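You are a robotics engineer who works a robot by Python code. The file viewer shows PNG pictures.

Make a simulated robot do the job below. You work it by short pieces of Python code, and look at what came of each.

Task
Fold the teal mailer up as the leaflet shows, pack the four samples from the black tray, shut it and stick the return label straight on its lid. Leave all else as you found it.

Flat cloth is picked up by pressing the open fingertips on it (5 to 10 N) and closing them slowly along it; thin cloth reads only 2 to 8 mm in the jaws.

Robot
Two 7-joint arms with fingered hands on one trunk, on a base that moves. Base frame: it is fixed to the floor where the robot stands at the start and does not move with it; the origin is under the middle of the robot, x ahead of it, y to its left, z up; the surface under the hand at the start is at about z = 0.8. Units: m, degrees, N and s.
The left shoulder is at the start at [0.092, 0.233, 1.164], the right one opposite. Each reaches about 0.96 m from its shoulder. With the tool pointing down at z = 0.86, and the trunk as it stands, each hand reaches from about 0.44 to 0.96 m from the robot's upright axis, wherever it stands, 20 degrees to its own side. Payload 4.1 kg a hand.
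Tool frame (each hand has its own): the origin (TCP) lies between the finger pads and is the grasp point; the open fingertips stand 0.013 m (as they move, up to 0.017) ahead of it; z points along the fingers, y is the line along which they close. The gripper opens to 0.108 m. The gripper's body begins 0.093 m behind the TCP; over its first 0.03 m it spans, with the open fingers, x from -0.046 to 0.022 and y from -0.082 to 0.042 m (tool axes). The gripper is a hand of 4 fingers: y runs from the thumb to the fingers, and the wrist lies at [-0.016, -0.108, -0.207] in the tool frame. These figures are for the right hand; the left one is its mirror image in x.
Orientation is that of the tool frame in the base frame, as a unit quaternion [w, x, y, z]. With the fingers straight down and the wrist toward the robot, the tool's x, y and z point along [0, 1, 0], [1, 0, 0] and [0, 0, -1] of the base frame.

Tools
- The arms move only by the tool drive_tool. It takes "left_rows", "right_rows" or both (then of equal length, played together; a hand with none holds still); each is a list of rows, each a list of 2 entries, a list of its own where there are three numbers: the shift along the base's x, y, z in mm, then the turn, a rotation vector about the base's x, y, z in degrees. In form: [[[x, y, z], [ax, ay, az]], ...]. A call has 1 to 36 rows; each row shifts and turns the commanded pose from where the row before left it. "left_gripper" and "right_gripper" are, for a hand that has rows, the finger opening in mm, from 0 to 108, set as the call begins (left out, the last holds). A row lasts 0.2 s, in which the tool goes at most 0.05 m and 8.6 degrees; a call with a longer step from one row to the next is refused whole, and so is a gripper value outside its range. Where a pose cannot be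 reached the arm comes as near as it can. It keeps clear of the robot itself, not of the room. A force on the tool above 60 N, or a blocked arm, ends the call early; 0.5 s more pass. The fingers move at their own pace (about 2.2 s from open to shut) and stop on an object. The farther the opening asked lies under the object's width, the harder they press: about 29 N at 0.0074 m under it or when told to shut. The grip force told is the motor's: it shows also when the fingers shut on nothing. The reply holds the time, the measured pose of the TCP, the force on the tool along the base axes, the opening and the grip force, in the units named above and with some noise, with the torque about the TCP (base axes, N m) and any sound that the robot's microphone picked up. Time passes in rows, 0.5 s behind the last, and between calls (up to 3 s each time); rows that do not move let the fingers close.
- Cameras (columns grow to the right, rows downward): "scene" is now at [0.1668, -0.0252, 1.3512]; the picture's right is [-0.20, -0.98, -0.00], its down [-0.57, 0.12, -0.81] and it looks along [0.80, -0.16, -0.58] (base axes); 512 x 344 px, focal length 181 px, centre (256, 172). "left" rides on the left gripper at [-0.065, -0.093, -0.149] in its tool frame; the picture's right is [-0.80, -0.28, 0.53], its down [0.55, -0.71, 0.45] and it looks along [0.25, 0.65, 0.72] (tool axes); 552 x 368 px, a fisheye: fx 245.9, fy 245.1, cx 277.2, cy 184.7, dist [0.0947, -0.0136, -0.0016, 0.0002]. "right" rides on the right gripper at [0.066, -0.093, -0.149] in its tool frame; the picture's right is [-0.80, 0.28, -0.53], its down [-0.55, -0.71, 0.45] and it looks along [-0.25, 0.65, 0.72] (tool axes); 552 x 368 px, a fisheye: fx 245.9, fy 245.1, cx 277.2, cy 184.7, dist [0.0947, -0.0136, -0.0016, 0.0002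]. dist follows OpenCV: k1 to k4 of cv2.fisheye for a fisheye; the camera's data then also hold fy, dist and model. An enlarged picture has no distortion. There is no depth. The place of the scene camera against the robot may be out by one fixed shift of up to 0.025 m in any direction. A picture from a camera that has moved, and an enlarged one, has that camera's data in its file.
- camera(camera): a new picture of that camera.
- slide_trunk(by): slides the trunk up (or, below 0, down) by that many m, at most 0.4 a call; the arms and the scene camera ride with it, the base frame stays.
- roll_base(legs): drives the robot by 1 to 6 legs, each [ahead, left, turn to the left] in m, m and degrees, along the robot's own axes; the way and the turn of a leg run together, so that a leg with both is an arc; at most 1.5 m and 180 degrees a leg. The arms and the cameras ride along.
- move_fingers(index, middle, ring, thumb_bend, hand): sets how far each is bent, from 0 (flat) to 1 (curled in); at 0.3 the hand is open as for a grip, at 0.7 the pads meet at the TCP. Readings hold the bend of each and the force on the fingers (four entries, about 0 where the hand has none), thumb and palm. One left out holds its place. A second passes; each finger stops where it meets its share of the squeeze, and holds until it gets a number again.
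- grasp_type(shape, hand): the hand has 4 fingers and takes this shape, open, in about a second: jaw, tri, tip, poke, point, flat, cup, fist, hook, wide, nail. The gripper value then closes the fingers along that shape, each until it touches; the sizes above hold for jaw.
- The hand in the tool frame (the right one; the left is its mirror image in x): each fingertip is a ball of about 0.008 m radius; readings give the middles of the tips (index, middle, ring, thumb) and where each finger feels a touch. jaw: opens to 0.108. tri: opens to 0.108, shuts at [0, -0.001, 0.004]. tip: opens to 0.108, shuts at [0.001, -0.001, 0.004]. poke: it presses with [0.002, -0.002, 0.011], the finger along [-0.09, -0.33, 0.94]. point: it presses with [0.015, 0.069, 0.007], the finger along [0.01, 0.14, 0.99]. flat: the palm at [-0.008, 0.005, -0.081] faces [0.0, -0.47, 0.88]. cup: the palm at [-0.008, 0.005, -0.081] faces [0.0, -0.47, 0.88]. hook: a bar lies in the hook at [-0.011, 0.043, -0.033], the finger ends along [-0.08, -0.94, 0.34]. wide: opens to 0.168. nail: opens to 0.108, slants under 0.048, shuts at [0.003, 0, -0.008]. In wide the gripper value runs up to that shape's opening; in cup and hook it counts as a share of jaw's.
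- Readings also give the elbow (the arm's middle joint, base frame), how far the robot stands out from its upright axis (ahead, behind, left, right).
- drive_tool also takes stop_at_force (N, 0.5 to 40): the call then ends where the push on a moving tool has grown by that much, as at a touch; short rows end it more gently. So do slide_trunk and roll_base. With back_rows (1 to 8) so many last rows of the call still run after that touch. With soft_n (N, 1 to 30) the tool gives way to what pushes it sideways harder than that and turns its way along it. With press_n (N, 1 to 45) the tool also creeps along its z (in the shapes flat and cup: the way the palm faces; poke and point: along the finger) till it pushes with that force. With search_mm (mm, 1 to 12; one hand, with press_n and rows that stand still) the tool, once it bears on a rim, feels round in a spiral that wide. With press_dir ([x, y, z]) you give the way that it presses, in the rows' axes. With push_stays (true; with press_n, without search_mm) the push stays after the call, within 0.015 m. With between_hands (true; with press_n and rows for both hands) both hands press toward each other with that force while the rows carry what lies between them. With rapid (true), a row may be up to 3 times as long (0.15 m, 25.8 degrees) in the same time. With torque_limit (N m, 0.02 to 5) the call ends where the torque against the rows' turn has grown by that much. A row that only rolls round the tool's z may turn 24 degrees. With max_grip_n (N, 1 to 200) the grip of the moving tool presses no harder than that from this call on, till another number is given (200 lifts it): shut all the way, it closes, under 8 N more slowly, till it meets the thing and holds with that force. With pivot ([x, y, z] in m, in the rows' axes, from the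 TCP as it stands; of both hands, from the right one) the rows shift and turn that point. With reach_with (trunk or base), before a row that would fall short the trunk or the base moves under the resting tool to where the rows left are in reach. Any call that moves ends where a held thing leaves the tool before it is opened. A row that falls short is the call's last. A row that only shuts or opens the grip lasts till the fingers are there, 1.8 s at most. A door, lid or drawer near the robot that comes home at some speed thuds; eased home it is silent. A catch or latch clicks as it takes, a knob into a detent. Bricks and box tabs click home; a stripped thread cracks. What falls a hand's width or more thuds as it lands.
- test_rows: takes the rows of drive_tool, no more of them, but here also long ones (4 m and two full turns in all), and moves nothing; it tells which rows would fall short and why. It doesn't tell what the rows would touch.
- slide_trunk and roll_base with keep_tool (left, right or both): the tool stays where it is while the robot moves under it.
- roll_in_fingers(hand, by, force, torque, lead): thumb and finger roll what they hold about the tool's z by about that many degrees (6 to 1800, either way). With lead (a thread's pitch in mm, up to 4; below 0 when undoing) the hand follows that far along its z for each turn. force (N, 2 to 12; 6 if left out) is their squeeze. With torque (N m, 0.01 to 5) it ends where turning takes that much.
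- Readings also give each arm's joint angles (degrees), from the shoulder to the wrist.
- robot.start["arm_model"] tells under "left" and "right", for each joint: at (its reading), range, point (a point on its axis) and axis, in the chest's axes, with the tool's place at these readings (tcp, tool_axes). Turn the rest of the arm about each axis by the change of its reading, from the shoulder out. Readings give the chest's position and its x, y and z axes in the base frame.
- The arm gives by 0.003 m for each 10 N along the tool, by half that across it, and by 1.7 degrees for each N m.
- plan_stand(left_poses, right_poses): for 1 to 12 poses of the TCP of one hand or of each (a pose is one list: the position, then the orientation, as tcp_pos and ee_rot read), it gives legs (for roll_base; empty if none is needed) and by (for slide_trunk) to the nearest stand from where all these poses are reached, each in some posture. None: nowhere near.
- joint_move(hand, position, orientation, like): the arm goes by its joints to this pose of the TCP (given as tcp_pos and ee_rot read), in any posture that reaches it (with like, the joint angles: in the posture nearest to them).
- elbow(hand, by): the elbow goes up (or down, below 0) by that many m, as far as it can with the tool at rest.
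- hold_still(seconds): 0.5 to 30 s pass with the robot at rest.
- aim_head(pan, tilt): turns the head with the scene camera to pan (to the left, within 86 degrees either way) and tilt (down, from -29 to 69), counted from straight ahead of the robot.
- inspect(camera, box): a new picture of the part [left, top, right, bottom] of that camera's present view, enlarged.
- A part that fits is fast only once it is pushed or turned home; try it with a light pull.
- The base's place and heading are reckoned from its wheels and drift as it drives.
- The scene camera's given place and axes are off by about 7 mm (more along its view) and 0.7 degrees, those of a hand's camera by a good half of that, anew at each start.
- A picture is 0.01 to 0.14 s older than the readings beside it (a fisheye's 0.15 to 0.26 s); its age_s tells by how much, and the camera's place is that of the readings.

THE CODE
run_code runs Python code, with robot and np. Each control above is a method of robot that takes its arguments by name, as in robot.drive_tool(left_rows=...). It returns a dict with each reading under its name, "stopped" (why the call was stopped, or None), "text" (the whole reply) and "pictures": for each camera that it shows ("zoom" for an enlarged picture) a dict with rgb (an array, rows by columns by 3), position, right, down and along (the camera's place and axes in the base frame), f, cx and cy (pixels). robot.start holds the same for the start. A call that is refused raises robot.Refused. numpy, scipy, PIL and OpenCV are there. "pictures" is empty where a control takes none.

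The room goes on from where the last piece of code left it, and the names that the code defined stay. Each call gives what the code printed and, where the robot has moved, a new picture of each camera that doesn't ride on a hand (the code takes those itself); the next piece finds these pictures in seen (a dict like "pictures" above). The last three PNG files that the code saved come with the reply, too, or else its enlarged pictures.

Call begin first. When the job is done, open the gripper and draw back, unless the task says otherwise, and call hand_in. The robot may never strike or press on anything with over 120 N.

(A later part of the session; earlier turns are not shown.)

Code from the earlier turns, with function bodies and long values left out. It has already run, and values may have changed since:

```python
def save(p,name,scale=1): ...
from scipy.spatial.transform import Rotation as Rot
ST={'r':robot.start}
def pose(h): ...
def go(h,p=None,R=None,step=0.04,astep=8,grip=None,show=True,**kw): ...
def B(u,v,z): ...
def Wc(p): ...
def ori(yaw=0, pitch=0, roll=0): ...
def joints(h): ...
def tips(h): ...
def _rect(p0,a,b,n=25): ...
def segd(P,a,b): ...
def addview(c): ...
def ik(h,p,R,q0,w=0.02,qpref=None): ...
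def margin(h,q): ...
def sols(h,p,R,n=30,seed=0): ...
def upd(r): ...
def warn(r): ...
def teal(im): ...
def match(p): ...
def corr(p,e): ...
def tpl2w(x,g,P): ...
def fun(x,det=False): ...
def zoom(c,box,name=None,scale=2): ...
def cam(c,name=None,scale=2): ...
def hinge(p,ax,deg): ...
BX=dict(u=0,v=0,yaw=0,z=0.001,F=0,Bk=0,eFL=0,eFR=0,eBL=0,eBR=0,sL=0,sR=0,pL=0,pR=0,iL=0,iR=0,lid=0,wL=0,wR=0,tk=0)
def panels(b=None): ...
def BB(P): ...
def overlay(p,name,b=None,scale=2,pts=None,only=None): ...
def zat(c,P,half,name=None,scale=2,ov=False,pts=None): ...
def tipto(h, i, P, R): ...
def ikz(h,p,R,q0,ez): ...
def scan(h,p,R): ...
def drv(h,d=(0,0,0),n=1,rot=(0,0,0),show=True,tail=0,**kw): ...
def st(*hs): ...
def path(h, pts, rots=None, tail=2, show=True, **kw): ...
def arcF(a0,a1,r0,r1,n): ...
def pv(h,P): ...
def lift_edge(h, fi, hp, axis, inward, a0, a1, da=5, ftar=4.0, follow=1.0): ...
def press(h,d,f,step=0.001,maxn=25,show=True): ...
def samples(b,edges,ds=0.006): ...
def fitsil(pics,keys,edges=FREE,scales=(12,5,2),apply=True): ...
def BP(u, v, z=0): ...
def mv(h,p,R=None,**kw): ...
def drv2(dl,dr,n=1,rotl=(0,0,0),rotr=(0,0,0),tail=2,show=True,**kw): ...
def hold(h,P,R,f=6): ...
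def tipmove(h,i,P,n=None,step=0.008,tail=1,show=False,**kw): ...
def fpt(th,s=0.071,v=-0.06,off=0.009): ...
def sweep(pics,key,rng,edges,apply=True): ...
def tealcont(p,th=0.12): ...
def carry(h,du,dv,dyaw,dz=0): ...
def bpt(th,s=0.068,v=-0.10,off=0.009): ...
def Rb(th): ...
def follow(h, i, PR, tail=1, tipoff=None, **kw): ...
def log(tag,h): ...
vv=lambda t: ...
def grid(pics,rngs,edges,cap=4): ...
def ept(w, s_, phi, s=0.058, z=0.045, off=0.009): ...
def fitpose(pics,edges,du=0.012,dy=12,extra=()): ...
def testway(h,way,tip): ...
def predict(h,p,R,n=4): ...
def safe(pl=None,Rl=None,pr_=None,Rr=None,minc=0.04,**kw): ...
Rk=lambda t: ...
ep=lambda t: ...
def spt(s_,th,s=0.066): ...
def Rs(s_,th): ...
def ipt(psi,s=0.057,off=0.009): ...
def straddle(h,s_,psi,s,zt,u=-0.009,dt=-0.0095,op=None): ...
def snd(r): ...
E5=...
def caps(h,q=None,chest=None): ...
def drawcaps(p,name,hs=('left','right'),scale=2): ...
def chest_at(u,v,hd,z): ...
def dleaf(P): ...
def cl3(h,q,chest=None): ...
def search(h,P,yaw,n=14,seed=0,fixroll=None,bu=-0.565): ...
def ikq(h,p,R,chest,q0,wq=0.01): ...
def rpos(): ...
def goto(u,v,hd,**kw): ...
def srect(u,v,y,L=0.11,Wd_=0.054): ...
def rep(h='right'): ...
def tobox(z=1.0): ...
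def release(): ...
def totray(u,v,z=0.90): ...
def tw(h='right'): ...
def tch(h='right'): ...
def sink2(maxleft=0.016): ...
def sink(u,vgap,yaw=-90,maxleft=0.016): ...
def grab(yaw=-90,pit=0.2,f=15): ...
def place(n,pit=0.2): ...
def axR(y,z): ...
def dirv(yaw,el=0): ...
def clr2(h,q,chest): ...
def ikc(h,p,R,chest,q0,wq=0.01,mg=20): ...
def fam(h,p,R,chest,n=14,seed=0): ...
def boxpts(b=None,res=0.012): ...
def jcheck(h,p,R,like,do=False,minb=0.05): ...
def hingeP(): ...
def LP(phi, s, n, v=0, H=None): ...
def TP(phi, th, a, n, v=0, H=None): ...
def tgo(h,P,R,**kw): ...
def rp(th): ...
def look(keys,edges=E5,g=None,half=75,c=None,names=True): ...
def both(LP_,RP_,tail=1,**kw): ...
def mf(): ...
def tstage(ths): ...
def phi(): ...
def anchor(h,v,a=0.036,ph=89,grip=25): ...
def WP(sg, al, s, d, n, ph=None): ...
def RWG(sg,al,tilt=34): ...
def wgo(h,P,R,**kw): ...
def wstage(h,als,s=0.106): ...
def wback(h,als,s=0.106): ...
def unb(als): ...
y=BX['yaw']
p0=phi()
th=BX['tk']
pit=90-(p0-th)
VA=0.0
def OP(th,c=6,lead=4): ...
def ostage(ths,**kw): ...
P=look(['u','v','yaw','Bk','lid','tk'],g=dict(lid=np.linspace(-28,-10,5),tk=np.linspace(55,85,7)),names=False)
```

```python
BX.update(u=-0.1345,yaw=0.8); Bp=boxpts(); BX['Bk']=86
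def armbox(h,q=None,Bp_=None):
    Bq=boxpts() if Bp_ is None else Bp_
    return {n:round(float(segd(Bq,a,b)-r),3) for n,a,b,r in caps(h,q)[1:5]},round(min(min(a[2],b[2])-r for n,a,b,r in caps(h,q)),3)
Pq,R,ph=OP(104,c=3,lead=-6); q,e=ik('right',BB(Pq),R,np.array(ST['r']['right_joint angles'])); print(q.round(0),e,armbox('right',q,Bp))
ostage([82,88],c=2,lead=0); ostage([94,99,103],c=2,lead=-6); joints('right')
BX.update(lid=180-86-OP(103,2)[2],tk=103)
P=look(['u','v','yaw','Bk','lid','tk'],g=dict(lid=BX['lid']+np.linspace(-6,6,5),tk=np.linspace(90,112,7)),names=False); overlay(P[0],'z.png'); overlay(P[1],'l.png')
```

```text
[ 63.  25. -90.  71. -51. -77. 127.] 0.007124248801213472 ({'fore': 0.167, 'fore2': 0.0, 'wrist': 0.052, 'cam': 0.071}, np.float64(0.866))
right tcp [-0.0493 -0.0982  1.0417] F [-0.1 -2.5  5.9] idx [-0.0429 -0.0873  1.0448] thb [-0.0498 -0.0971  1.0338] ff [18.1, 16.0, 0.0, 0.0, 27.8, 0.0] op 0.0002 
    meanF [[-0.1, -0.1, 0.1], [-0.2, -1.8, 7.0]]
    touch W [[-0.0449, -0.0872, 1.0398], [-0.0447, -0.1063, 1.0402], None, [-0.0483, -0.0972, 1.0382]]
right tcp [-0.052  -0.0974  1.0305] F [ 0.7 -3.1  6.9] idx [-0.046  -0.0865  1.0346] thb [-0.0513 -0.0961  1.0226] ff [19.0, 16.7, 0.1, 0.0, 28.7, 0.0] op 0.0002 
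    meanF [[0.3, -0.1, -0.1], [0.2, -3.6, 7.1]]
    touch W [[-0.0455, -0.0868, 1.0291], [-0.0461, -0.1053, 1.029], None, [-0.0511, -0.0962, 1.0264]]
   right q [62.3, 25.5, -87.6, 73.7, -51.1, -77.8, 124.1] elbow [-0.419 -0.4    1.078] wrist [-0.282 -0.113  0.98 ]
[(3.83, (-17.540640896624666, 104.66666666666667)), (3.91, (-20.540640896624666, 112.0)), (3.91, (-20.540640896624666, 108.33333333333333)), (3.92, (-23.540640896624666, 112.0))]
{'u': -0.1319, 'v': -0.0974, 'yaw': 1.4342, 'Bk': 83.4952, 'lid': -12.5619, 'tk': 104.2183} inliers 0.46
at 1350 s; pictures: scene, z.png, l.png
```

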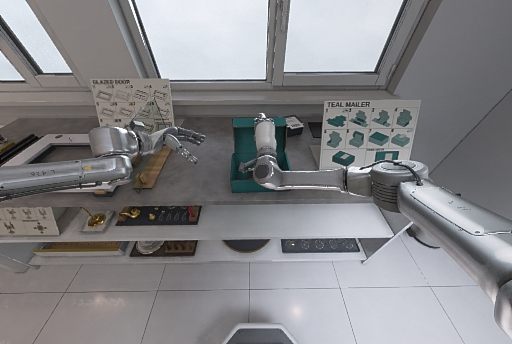

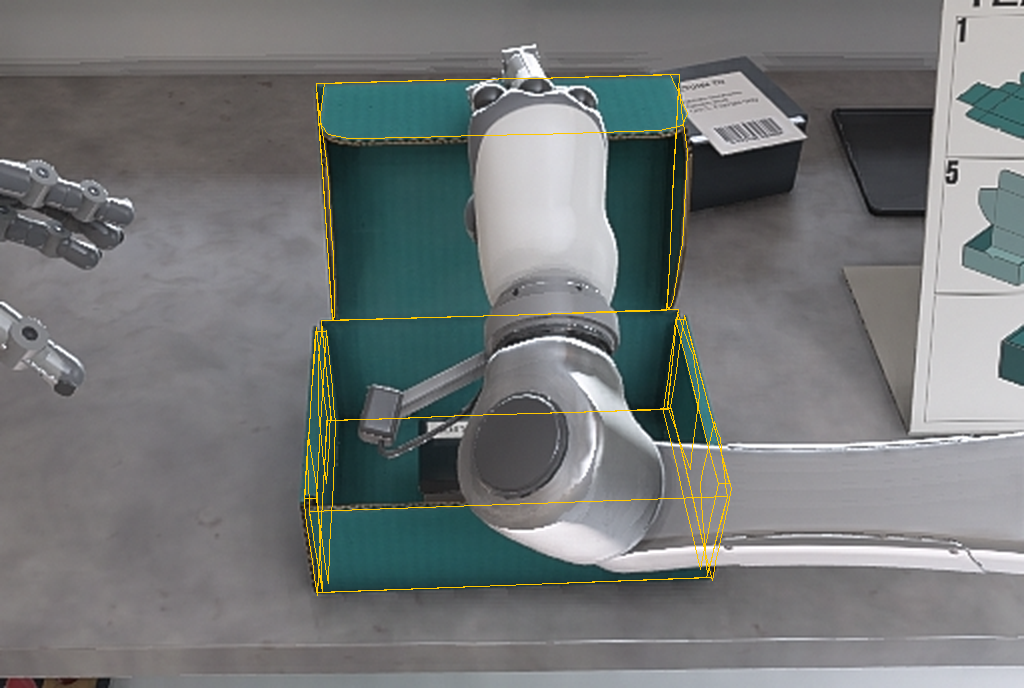

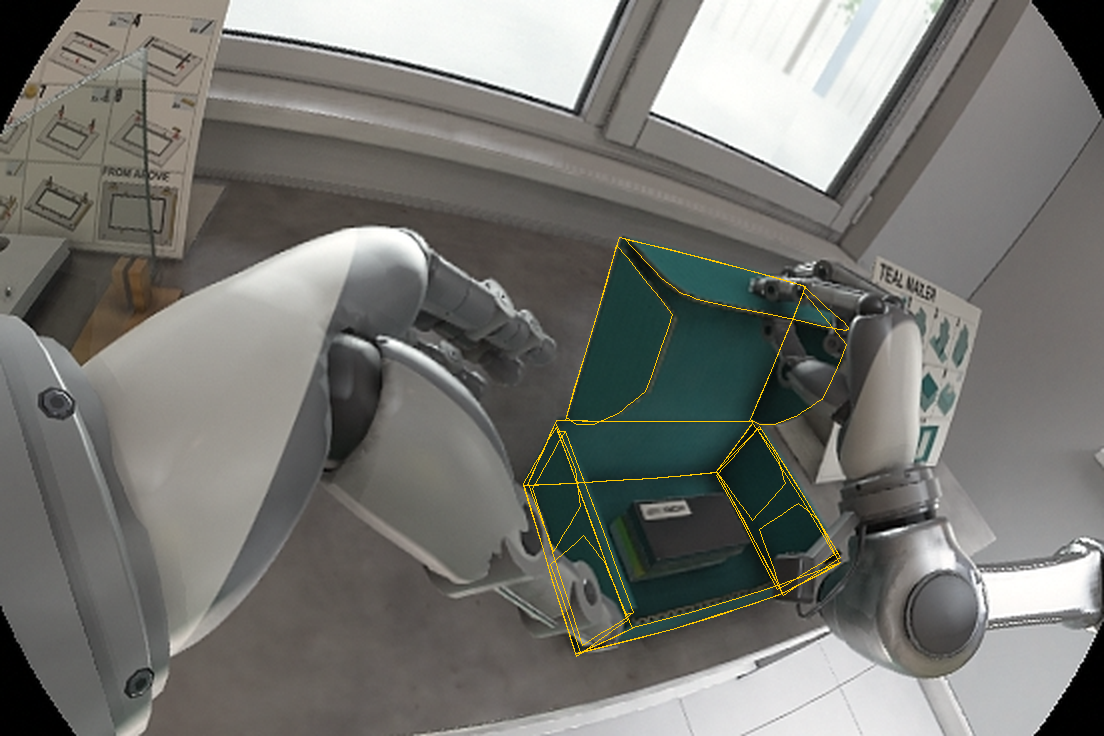

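```python
BX.update(u=-0.1345,yaw=0.8,Bk=86)
ostage([94,86,78],c=1,lead=-4); ostage([72,68],c=-2,lead=-4); ostage([68],c=-14,lead=-10)
print(armbox('right',None,Bp))
drv('right',(0,0,0),5,right_gripper=30)
p,R=pose('right'); go('right',p-R.apply([0,0,0.06]),R,step=0.012,show=False)
mv('right',B(-0.22,-0.13,1.13),ori(0,35)); joints('right')
BX.update(lid=0,tk=68)
P=look(['u','v','yaw','F','Bk','lid','tk'],g=dict(lid=np.linspace(-15,10,6),tk=np.linspace(55,85,7)))
```

```text
right tcp [-0.0535 -0.0942  1.0502] F [ 0.4 -2.2  4.4] idx [-0.0466 -0.0833  1.0506] thb [-0.0557 -0.0931  1.0423] ff [18.1, 15.7, 0.1, 0.1, 30.0, 0.0] op 0.0002 
    meanF [[-0.5, -0.1, 0.1], [0.6, -1.4, 4.1]]
    touch W [[-0.049, -0.0827, 1.0467], [-0.0489, -0.1021, 1.0476], None, [-0.0536, -0.093, 1.047]]
right tcp [-0.0632 -0.096   1.0589] F [0.5 0.3 2. ] idx [-0.0563 -0.085   1.0586] thb [-0.0662 -0.0949  1.0512] ff [17.7, 14.5, 0.0, 0.0, 29.7, 0.1] op 0.0002 
    meanF [[-0.1, -0.1, -0.1], [0.2, 0.8, 2.7]]
    touch W [[-0.0595, -0.0845, 1.0559], [-0.0597, -0.104, 1.0562], None, [-0.0634, -0.0953, 1.0556]]
right tcp [-0.0987 -0.096   1.0554] F [0.6 2.8 4.4] idx [-0.0929 -0.0886  1.0571] thb [-0.101  -0.0952  1.0477] ff [17.2, 16.3, 0.1, 0.0, 28.9, 0.0] op 0.0002 
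    meanF [[-0.1, 0.1, 0.0], [-0.0, 1.4, 4.3]]
    touch W [[-0.0934, -0.0881, 1.0524], [-0.0925, -0.1026, 1.0527], None, [-0.0988, -0.0954, 1.0521]]
({'fore': 0.211, 'fore2': 0.117, 'wrist': 0.133, 'cam': 0.165}, np.float64(0.952))
right tcp [-0.099  -0.0968  1.0553] F [ 0.2  0.2 -0.4] idx [-0.0836 -0.087   1.0721] thb [-0.1093 -0.0983  1.0348] ff [0.0, 0.0, 0.0, 0.0, 0.1, 0.0] op 0.0296 
right tcp [-0.2206 -0.1312  1.1314] F [-0.4 -0.1  0.5] idx [-0.1999 -0.1218  1.1413] thb [-0.2378 -0.1323  1.1161] ff [0.0, 0.0, 0.1, 0.0, 0.0, 0.0] op 0.0296 
   min clearance 0.313
   right q [66.1, 37.8, -67.8, 130.4, 3.0, -103.1, 86.3] elbow [-0.417 -0.468  1.139] wrist [-0.431 -0.144  1.235]
[(2.89, (-5.0, 80.0)), (2.9, (0.0, 70.0)), (3.01, (-10.0, 85.0)), (3.03, (-5.0, 75.0))]
{'u': -0.1317, 'v': -0.0979, 'yaw': 1.8775, 'F': 85.3129, 'Bk': 82.9978, 'lid': 3.221, 'tk': 71.6702} inliers 0.59
at 1360 s; pictures: scene, z.png, l.png, r.png
```

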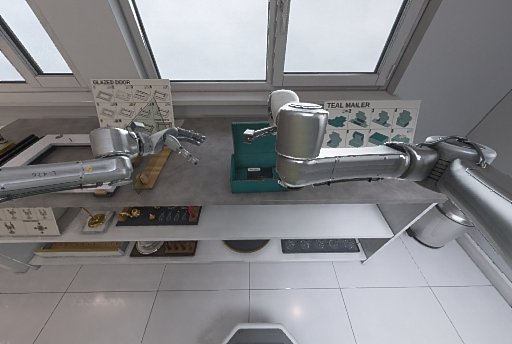

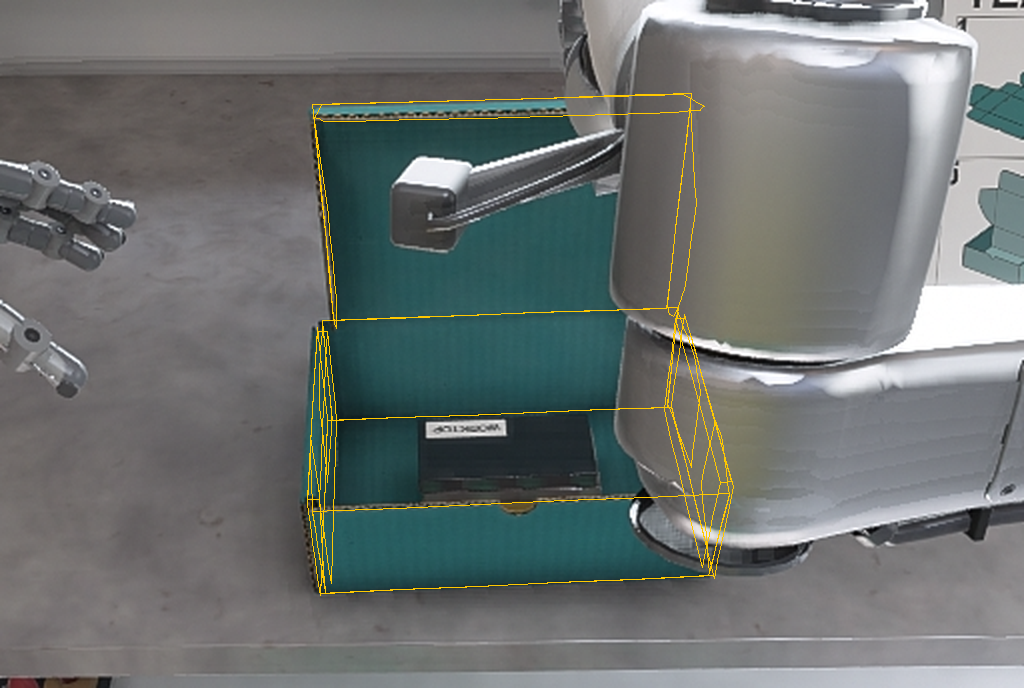

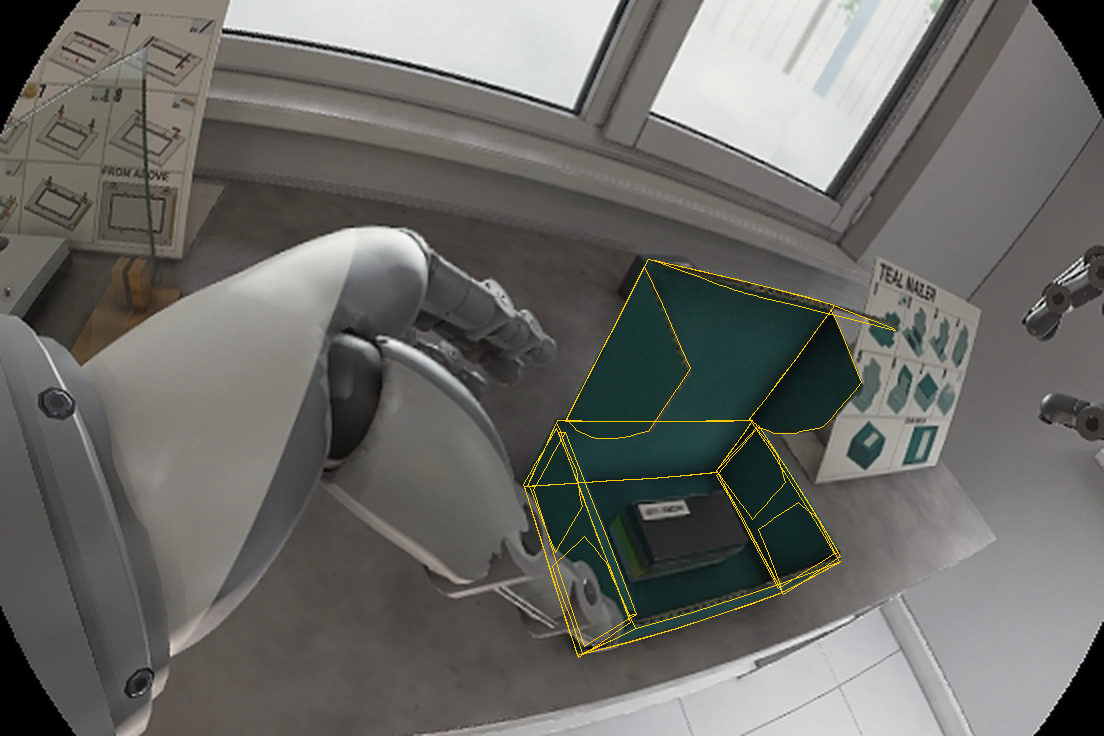

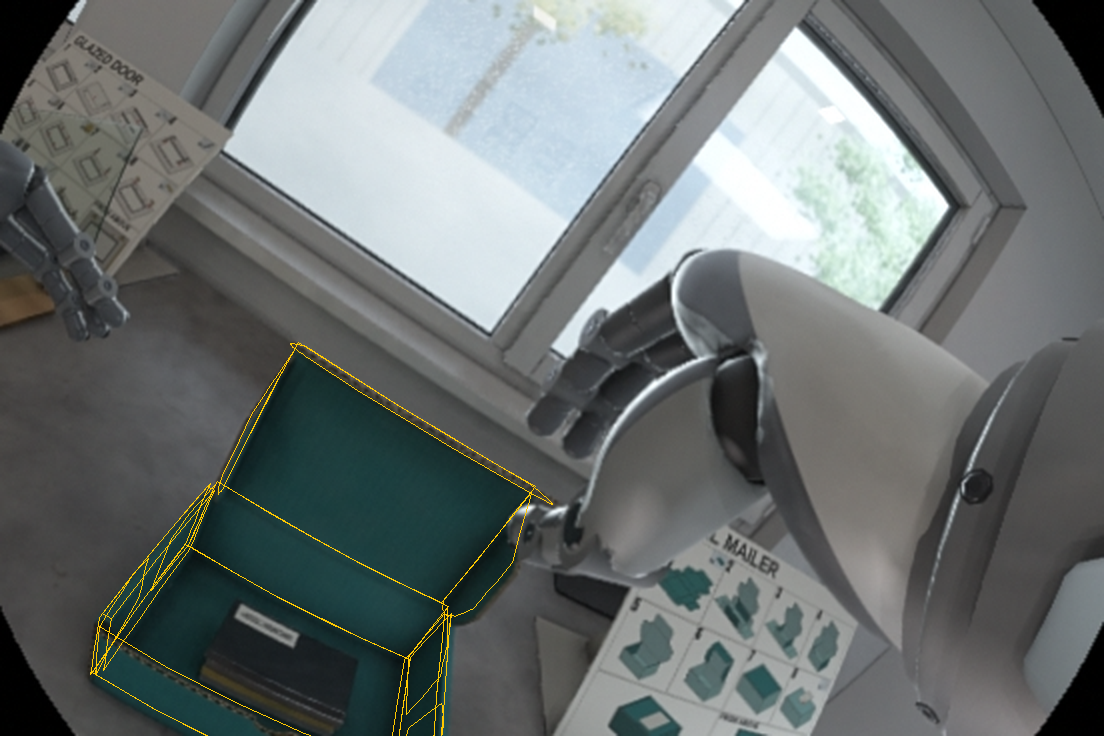

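```python
BX.update(u=-0.133,yaw=1.3)
upd(robot.grasp_type(shape='jaw',hand='right')); drv('right',(0,0,0),7,right_gripper=56,max_grip_n=30,show=False)
FT=np.array(ST['r']['right_fingertips']); print(FT)
fI=FT[:2].mean(0); fT=FT[3]; DD=np.hypot(*(fI-fT)[1:]); OFFA=np.degrees(np.arctan2((fI-fT)[2],(fI-fT)[1])); print(DD,OFFA)
from scipy.optimize import brentq
VC=0.0
def cup(ph,th,sf,bk=90,gap=0.0):
    H=np.array([0.076+0.081*np.cos(np.radians(bk)),0.001+0.081*np.sin(np.radians(bk))])
    Pf=LP(ph,sf,-0.0095-gap,VC,H); g=lambda a:TP(ph,th,a,-0.0105-gap,VC,H)
    a=brentq(lambda a:np.linalg.norm(g(a)-Pf)-DD,0.0,0.12); d=Rot.from_euler('z',-BX['yaw'],degrees=True).apply(Pf-g(a))
    pit=np.degrees(np.arctan2(d[2],d[0]))+OFFA; R=ori(BX['yaw'],pit)
    return Wc(BB(Pf)-R.apply([-0.004,fI[1],fI[2]])),R,round(a,4),round(pit,1)
for args in ((94,72,0.132,83),(80,80,0.131,89),(65,86,0.13),(45,88,0.127),(34,100,0.122),(30,107,0.118),(23.5,107,0.118)):
    c=cup(*args); print(args,c[0].round(3),c[2:], 'thumb z',TP(args[0],args[1],c[2],-0.0105,0,np.array([0.076,0.082]))[2].round(3),'tuck tip',(TP(args[0],args[1],0.076,0,0,np.array([0.076,0.082]))-BP(0,0,0)).round(4))
c0=cup(94,72,0.132,83)
testway('right',[(c0[0]+[0,0,0.06],c0[1])]+[cup(*a)[:2] for a in ((94,72,0.132,83),(65,86,0.13),(45,88,0.127),(30,107,0.118),(23.5,107,0.118))],np.zeros(3))
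```

```text
[[ 0.0083  0.0358  0.0038]
 [-0.0103  0.0358  0.0039]
 [-0.0267  0.0354 -0.0002]
 [-0.0032 -0.0362  0.0024]]
0.07201459921432599 1.1537173813653414
(94, 72, 0.132, 83) [-0.053 -0.092  1.039] (0.0531, np.float64(-40.9)) thumb z 1.061 tuck tip [0.016  0.0004 0.2601]
(80, 80, 0.131, 89) [-0.101 -0.093  1.029] (0.0539, np.float64(-21.3)) thumb z 1.04 tuck tip [-0.026  -0.0006  0.2297]
(65, 86, 0.13) [-0.139 -0.094  1.009] (0.0547, np.float64(-2.3)) thumb z 1.008 tuck tip [-0.0583 -0.0013  0.1907]
(45, 88, 0.127) [-0.176 -0.095  0.972] (0.0536, np.float64(16.7)) thumb z 0.959 tuck tip [-0.0856 -0.0019  0.1362]
(34, 100, 0.122) [-0.185 -0.095  0.941] (0.0556, np.float64(33.7)) thumb z 0.919 tuck tip [-0.0792 -0.0018  0.0964]
(30, 107, 0.118) [-0.184 -0.095  0.929] (0.0574, np.float64(40.6)) thumb z 0.903 tuck tip [-0.071  -0.0016  0.0829]
(23.5, 107, 0.118) [-0.189 -0.095  0.914] (0.0574, np.float64(47.1)) thumb z 0.886 tuck tip [-0.0701 -0.0016  0.0663]
11 right hand would fall short: row 4, 5, 6 (row 4: the arm is stretched; short by 0.025 m and 10.0 degrees; another posture of the arm reaches the last pose; with reach_with the robot looks for a place from which the rows are in reach)
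at 1364 s; pictures: scene
```

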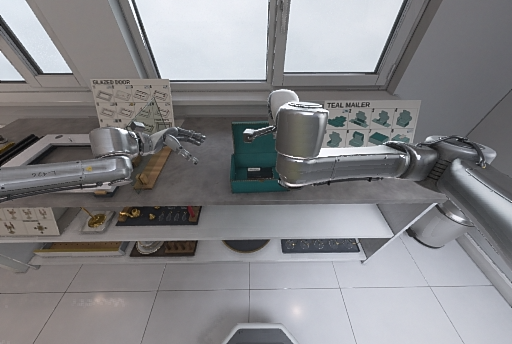

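```python
drv('right',(0,0,0),7,right_gripper=104,show=False); FW=np.array(ST['r']['right_fingertips']); fW=np.array([-0.004,FW[:2,1].mean(),FW[:2,2].mean()])
def Hb(bk): return np.array([0.076+0.081*np.cos(np.radians(bk)),0.001+0.081*np.sin(np.radians(bk))])
R1=ori(BX['yaw'],-10)
w=[(LP(94,0.23,-0.02,VC,Hb(83)),R1),(LP(94,0.133,-0.022,VC,Hb(83)),R1),(LP(72,0.128,-0.0095,VC,Hb(90)),ori(BX['yaw'],-24))]
if testway('right',w,fW):
    mv('right',BB(w[0][0]+[-0.05,0,0.02])-R1.apply(fW),R1,show=False)
    mv('right',BB(w[0][0])-R1.apply(fW),R1,show=False); mv('right',BB(w[1][0])-R1.apply(fW),R1); joints('right')
    follow('right',0,[(LP(p_,0.133-0.006*k,-0.0095,VC,Hb(83+7*min(1,2*k))),ori(BX['yaw'],-10-14*k)) for p_,k in zip(np.linspace(94,72,6),np.linspace(0,1,6))],tipoff=fW,tail=3); st('right'); mf(); tch(); joints('right')
    BX.update(Bk=89,lid=19)
    P=look(['u','v','yaw','Bk','lid','tk'],g=dict(lid=np.linspace(10,25,4),u=np.linspace(-0.145,-0.13,4)))
```

```text
5 every row is in reach
right tcp [-0.0731 -0.0921  1.026 ] F [-0.6  0.1  0.4] idx [-0.0148 -0.0822  1.0115] thb [-0.1326 -0.1014  1.0338] ff [0.1, 0.1, 0.0, 0.0, 0.0, 0.0] op 0.1055 
   min clearance 0.24
   right q [75.5, 21.7, -56.2, 75.1, 49.8, -86.8, 59.3] elbow [-0.378 -0.35   1.171] wrist [-0.148 -0.109  1.25 ]
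right tcp [-0.1395 -0.094   1.0355] F [1.9 1.9 0.3] idx [-0.0872 -0.0837  1.0079] thb [-0.1951 -0.1037  1.0579] ff [1.2, 0.3, 0.0, 0.0, 0.0, 0.0] op 0.1049 
    meanF [[0.1, 0.4, 0.3], [1.3, -0.4, 0.4]]
    touch W [[-0.0935, -0.0846, 1.0055], [-0.092, -0.1032, 1.0049], None, None]
   right q [76.2, 22.8, -52.8, 79.7, 62.8, -99.2, 60.8] elbow [-0.378 -0.357  1.178] wrist [-0.159 -0.109  1.27 ]
[(2.95, (20.0, -0.13)), (3.18, (25.0, -0.13)), (3.33, (15.0, -0.13)), (3.35, (15.0, -0.135))]
{'u': -0.1295, 'v': -0.0961, 'yaw': 2.5142, 'Bk': 99.8026, 'lid': 2.1029, 'tk': 75.9173} inliers 0.6
at 1373 s; pictures: scene, z.png, l.png, r.png
```

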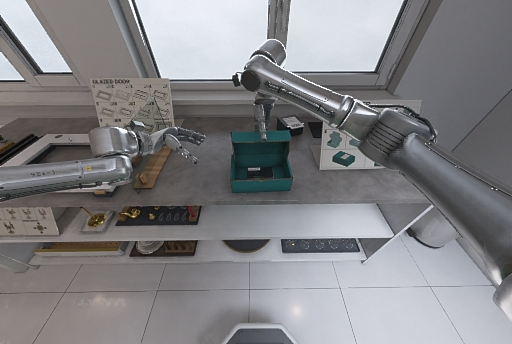

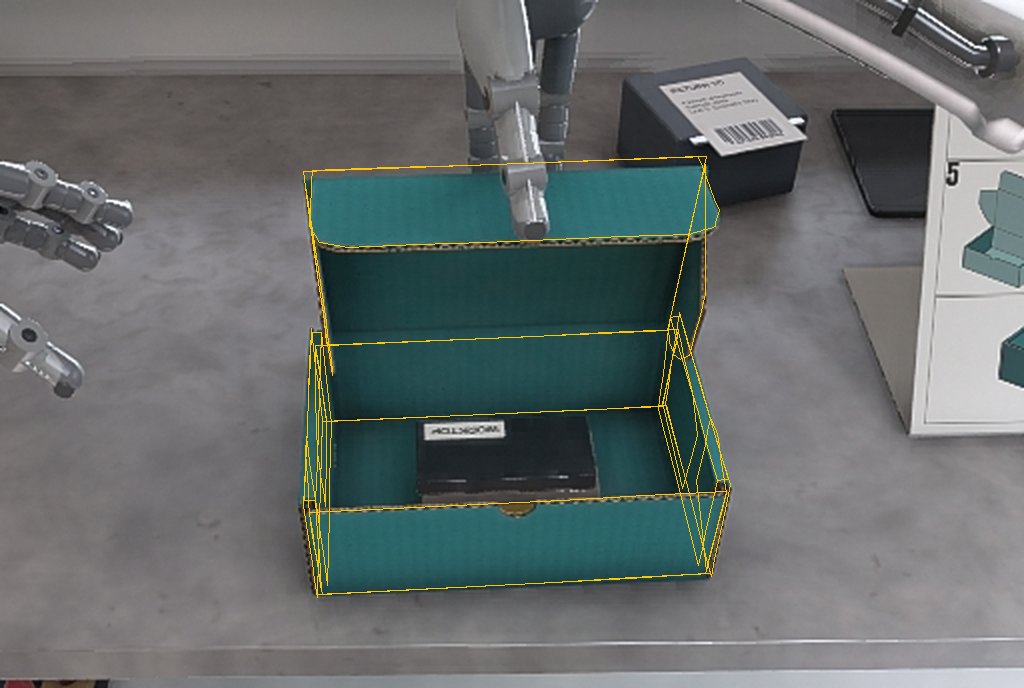

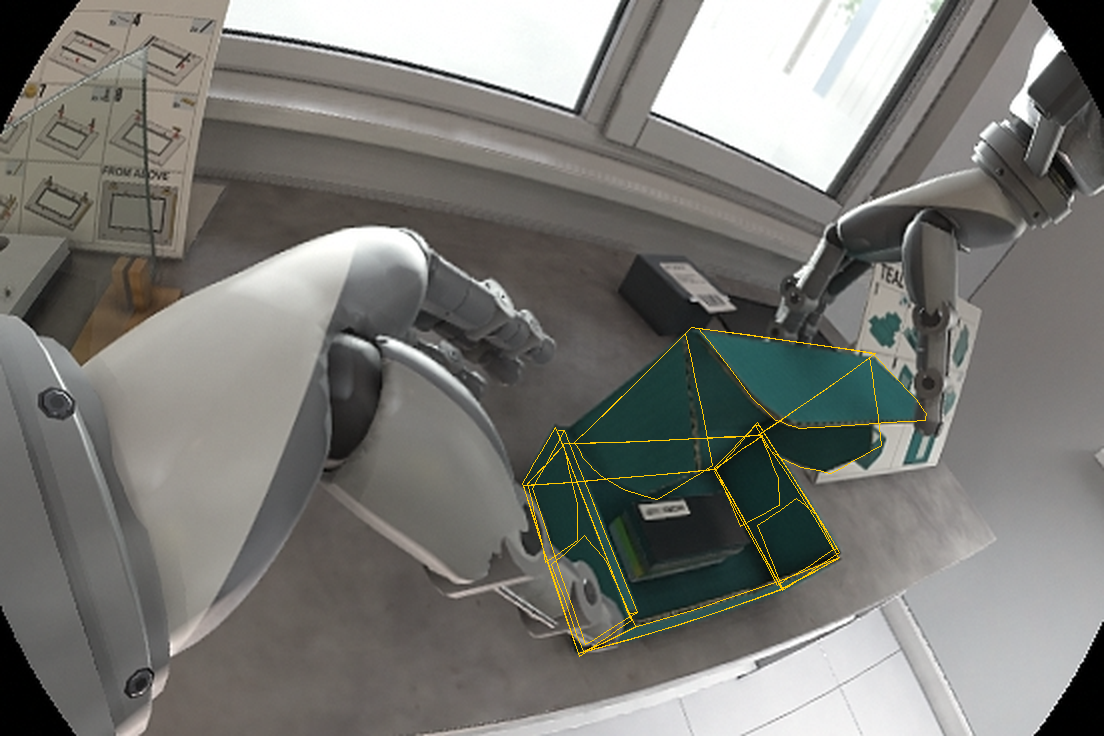

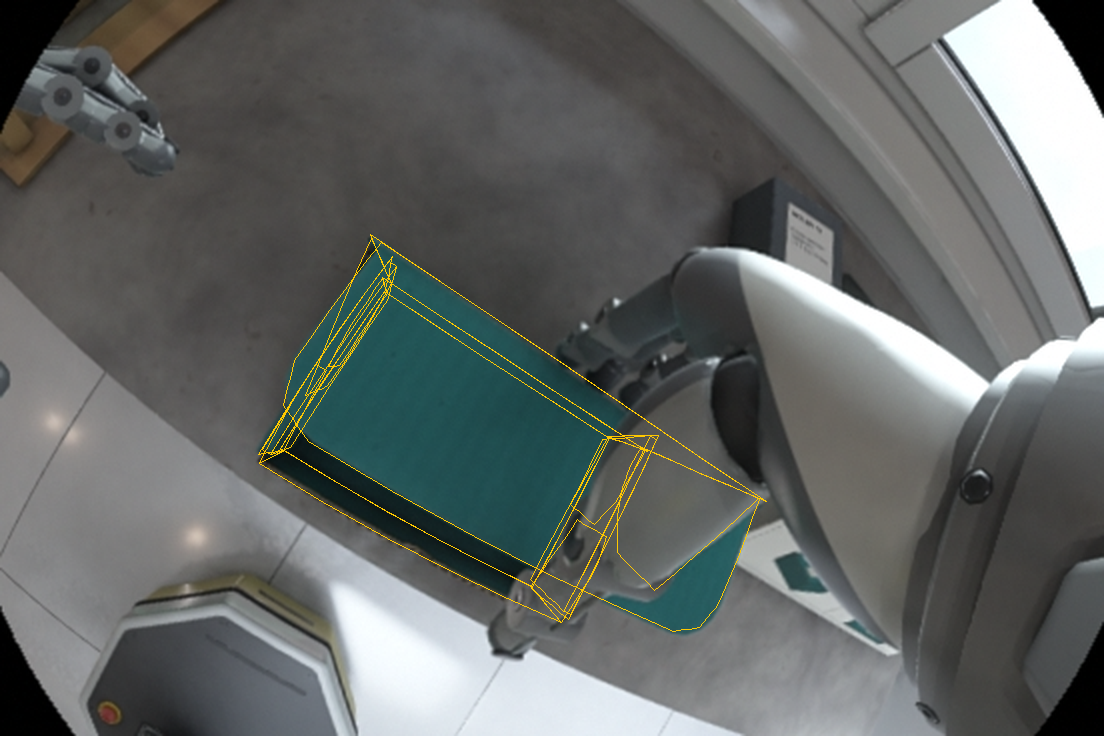

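```python
BX.update(u=-0.133,v=-0.0975,yaw=1.7,Bk=90,lid=18,tk=72)
Rr=pose('right')[1]; Pf=LP(72,0.128,-0.0095,VC,Hb(90))
go('right',BB(Pf)-Rr.apply([-0.004,fI[1],fI[2]]),Rr,step=0.006,show=False)
drv('right',(0,0,0),7,right_gripper=56); tch()
def cstage(L):
    follow('right',0,[cup(*a)[:2] for a in L],tipoff=np.zeros(3),tail=3); st('right'); mf(); tch()
cstage([(72,78,0.128),(68,84,0.128),(63,86,0.128)])
cstage([(58,86,0.128),(53,86,0.127)])
zat('scene',BP(0,0,0.1),60,'z0.png')
cstage([(49,86,0.126),(45,86,0.125)])
BX.update(lid=45,tk=86)
P=look(['u','v','yaw','lid','tk'],names=False); overlay(P[0],'z.png'); save(P[1],'l.png',2)
```

```text
right tcp [-0.1201 -0.0933  1.0235] F [ 0.1 -0.5  0.6] idx [-0.082  -0.0836  1.0028] thb [-0.1521 -0.0975  1.0353] ff [10.5, 3.7, 4.5, 0.0, 17.9, 0.1] op 0.0605 
    touch W [[-0.0877, -0.084, 1.0047], [-0.0859, -0.1017, 1.0054], [-0.0849, -0.1196, 1.0083], [-0.1463, -0.097, 1.0407]]
right tcp [-0.142  -0.0944  1.0065] F [ 2.4 -0.9  0.2] idx [-0.103  -0.0836  1.0012] thb [-0.1715 -0.0977  1.0063] ff [12.4, 2.9, 3.6, 0.0, 17.9, 0.0] op 0.0575 
    meanF [[0.1, 0.0, -0.1], [1.5, -0.1, -0.1]]
    touch W [[-0.0986, -0.0819, 1.0348], [-0.108, -0.1031, 1.0035], [-0.1067, -0.1191, 1.006], [-0.1745, -0.0969, 1.0252]]
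right tcp [-0.1638 -0.0941  0.9918] F [ 1.7 -2.3  4.6] idx [-0.1245 -0.0832  0.9932] thb [-0.1945 -0.0979  0.9856] ff [4.4, 0.4, 2.4, 0.0, 6.0, 0.0] op 0.0582 
    meanF [[0.0, -0.1, -0.1], [0.9, -2.4, 5.3]]
    touch W [[-0.1281, -0.0808, 1.0316], [-0.1306, -0.1023, 0.993], [-0.1288, -0.1185, 0.9959], [-0.2006, -0.0977, 1.0088]]
right tcp [-0.1739 -0.0946  0.9768] F [-2.2  0.3 14.1] idx [-0.1355 -0.0837  0.982 ] thb [-0.2038 -0.0981  0.9671] ff [14.5, 0.2, 1.0, 0.0, 9.8, 0.1] op 0.0564 
    meanF [[-0.0, 0.1, -0.0], [-1.5, -0.1, 14.3]]
    touch W [[-0.1473, -0.0825, 1.0317], None, [-0.1428, -0.1193, 0.9847], [-0.2152, -0.0964, 0.9987]]
{'u': -0.1306, 'v': -0.0939, 'yaw': 1.6953, 'lid': 46.3044, 'tk': 103.443} inliers 0.27
at 1383 s; pictures: scene, z0.png, z.png, l.png
```

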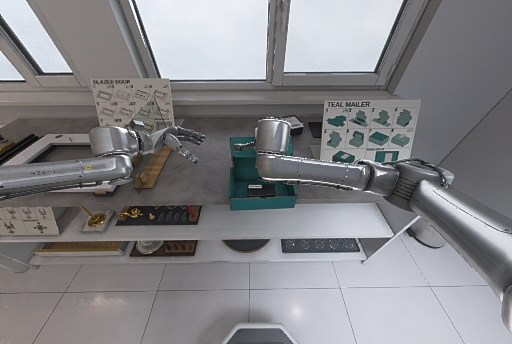

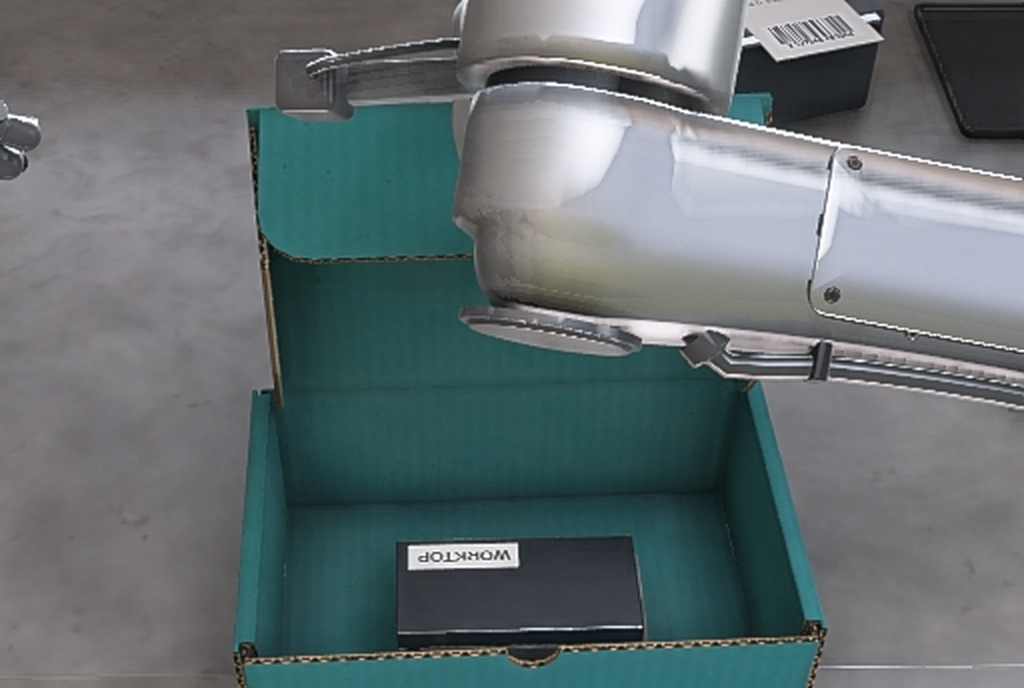

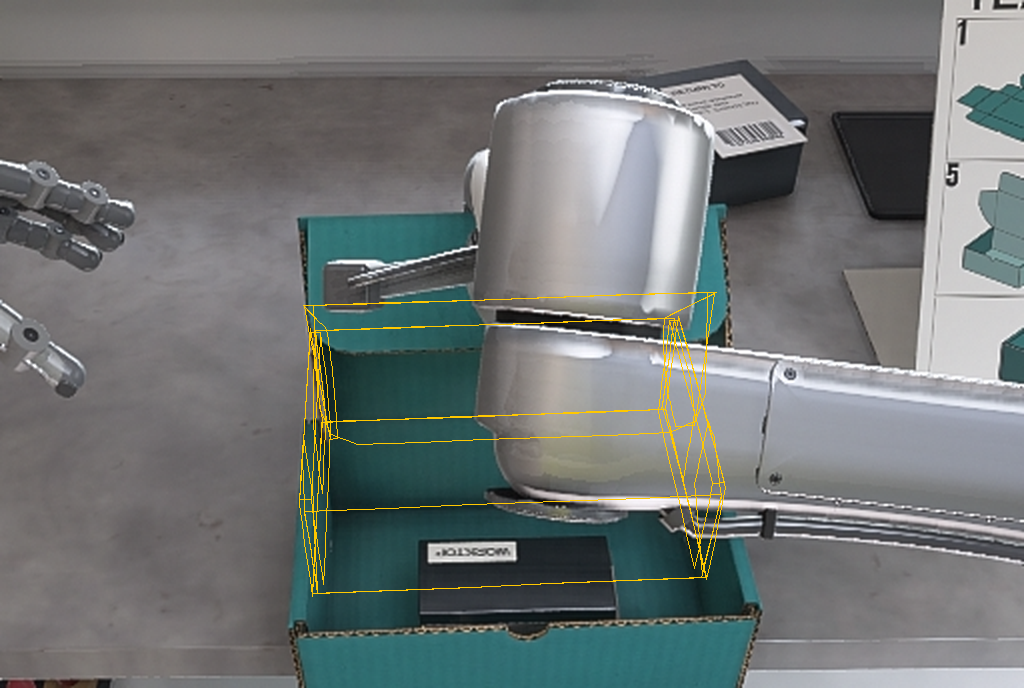

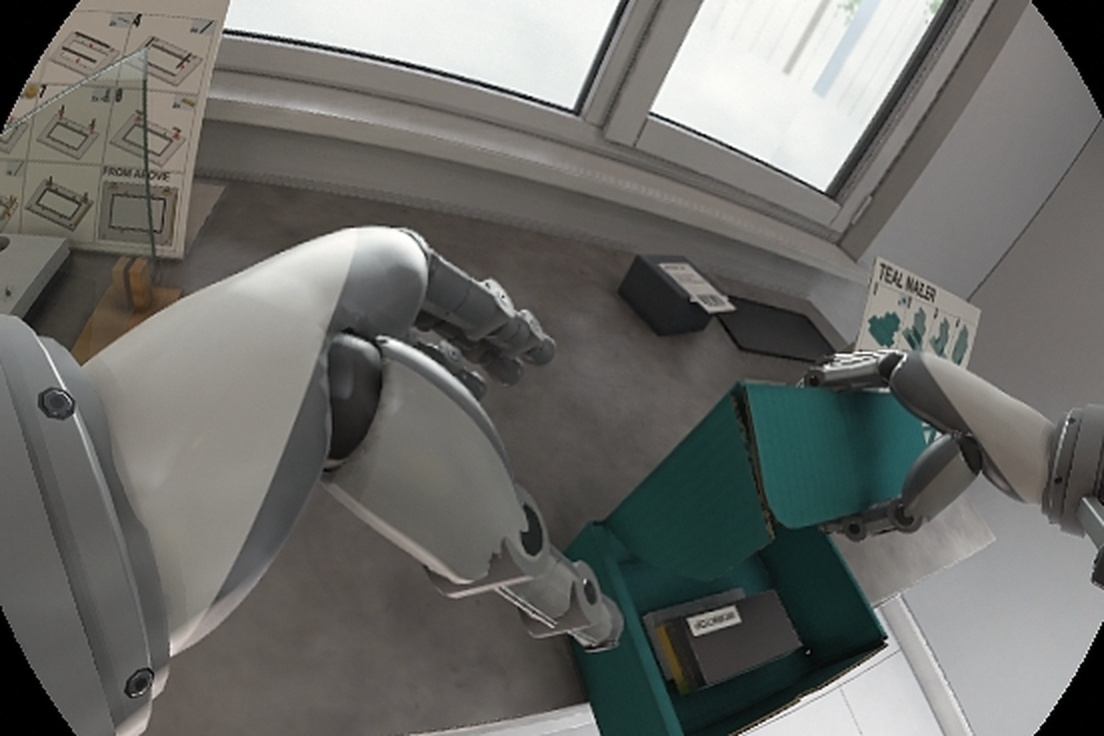

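```python
ps=zat('scene',BP(-0.06,0,0.08),75); pl=cam('left'); pr=cam('right')
BX.update(u=-0.20,v=-0.0975,yaw=1.5,lid=12,tk=95,Bk=90)
grid([ps,pl,pr],dict(u=np.linspace(-0.225,-0.18,10),lid=np.linspace(0,25,6),tk=np.linspace(85,115,4)),E5,cap=8)
fitsil([ps,pl,pr],['u','v','yaw','lid','tk'],E5,scales=(5,3,1.5))
overlay(ps,'z.png'); overlay(pl,'l.png'); overlay(pr,'r.png'); print(tips('right').round(3))
```

```text
[(3.13, (-0.21, 5.0, 115.0)), (3.22, (-0.21, 5.0, 105.0)), (3.27, (-0.215, 5.0, 115.0)), (3.27, (-0.215, 5.0, 105.0))]
{'u': -0.2133, 'v': -0.0977, 'yaw': 1.0371, 'lid': 3.3797, 'tk': 115.7198} inliers 0.51
[[-0.136 -0.084  0.982]
 [-0.137 -0.104  0.981]
 [-0.138 -0.12   0.986]
 [-0.204 -0.098  0.967]]
at 1383 s; pictures: z.png, l.png, r.png
```

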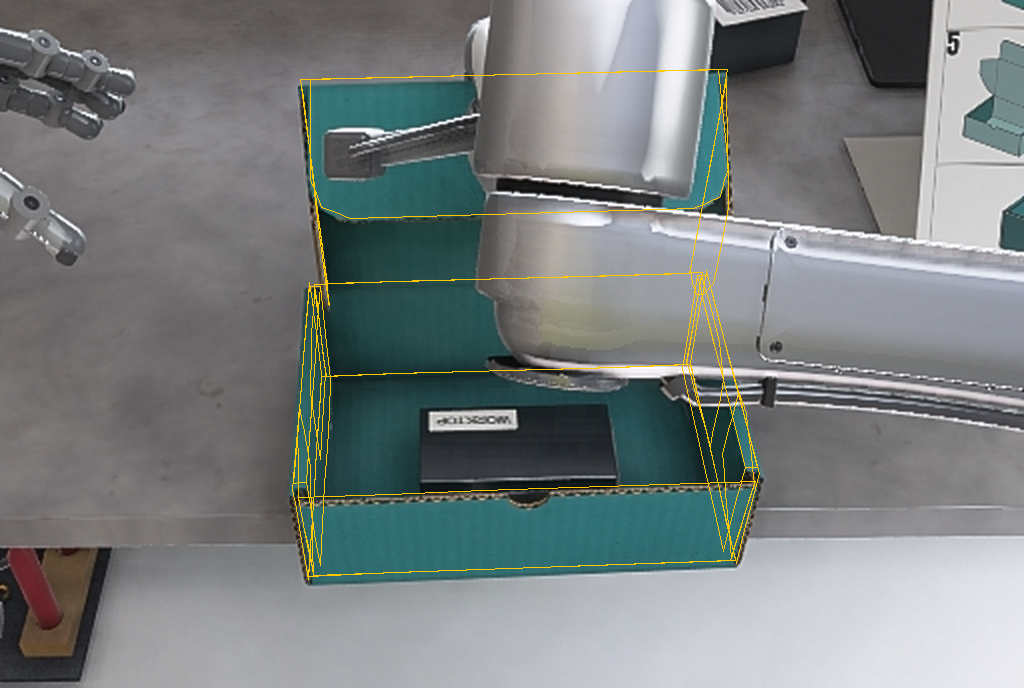

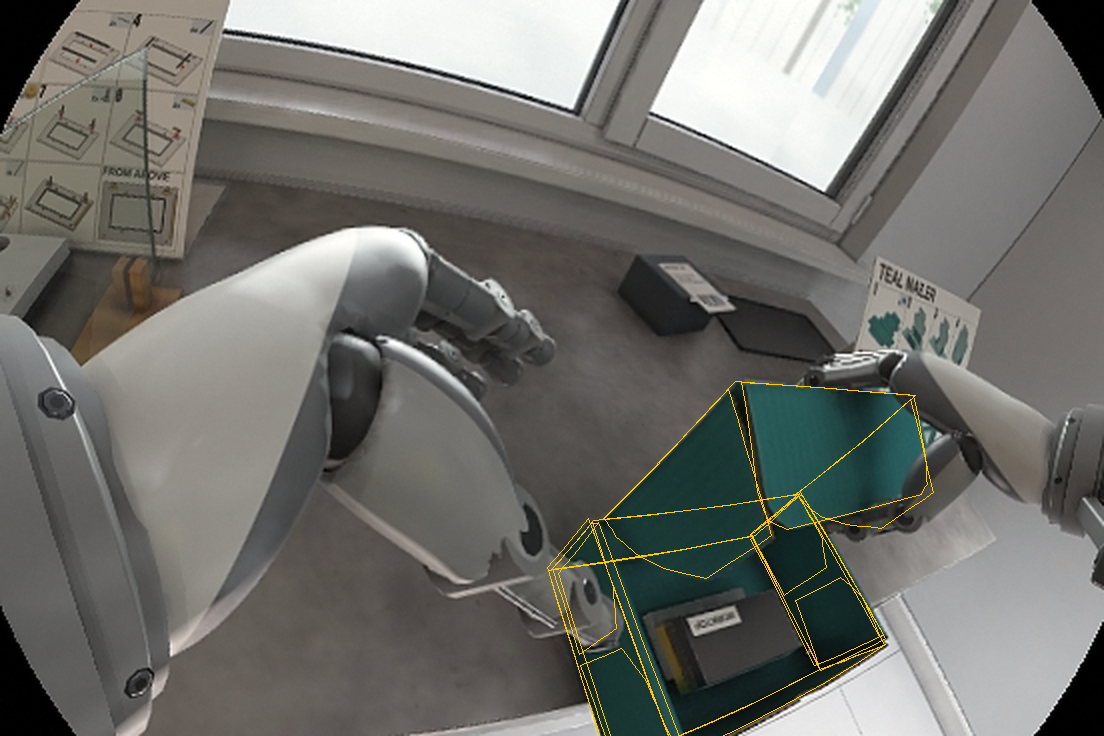

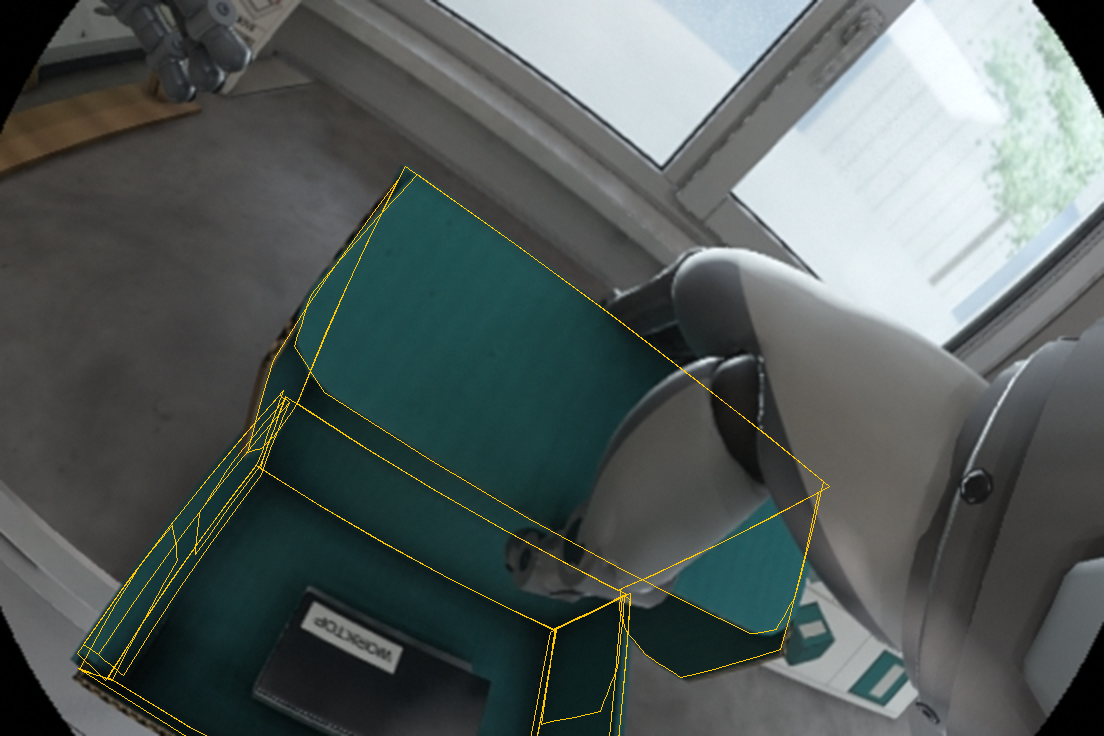

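```python
drv('right',(0.004,0,0.005),2,tail=1); tch()
drv('right',(0.036,0,0.002),9,tail=2); tch()
P=look(['u','v','yaw','lid','tk'],g=dict(u=np.linspace(-0.215,-0.17,10),lid=np.linspace(-15,10,6),tk=np.linspace(95,120,4)),c=[-0.17,-0.1,0.9])
```

```text
right tcp [-0.1712 -0.0929  0.9781] F [-1.6  1.5  6.7] idx [-0.1327 -0.082   0.9829] thb [-0.2033 -0.0965  0.969 ] ff [10.2, 0.0, 1.0, 0.0, 9.8, 0.1] op 0.0575 
    touch W [[-0.1435, -0.0805, 1.0329], None, [-0.1412, -0.1185, 0.9863], [-0.2141, -0.0947, 1.0003]]
right tcp [-0.1328 -0.0953  0.9777] F [-1.7  1.4  2.4] idx [-0.0943 -0.0844  0.9824] thb [-0.161  -0.0981  0.9688] ff [13.7, 0.0, 0.1, 0.1, 14.2, 0.0] op 0.0552 
    touch W [[-0.1044, -0.0824, 1.0295], None, None, [-0.1782, -0.0963, 1.0127]]
[(2.94, (-0.21, -10.0, 111.66666666666667)), (3.12, (-0.215, -15.0, 120.0)), (3.16, (-0.21, -10.0, 120.0)), (3.19, (-0.21, -10.0, 103.33333333333333))]
{'u': -0.2103, 'v': -0.0994, 'yaw': 1.8839, 'lid': -10.9685, 'tk': 111.1503} inliers 0.54
at 1387 s; pictures: scene, z.png, l.png, r.png
```

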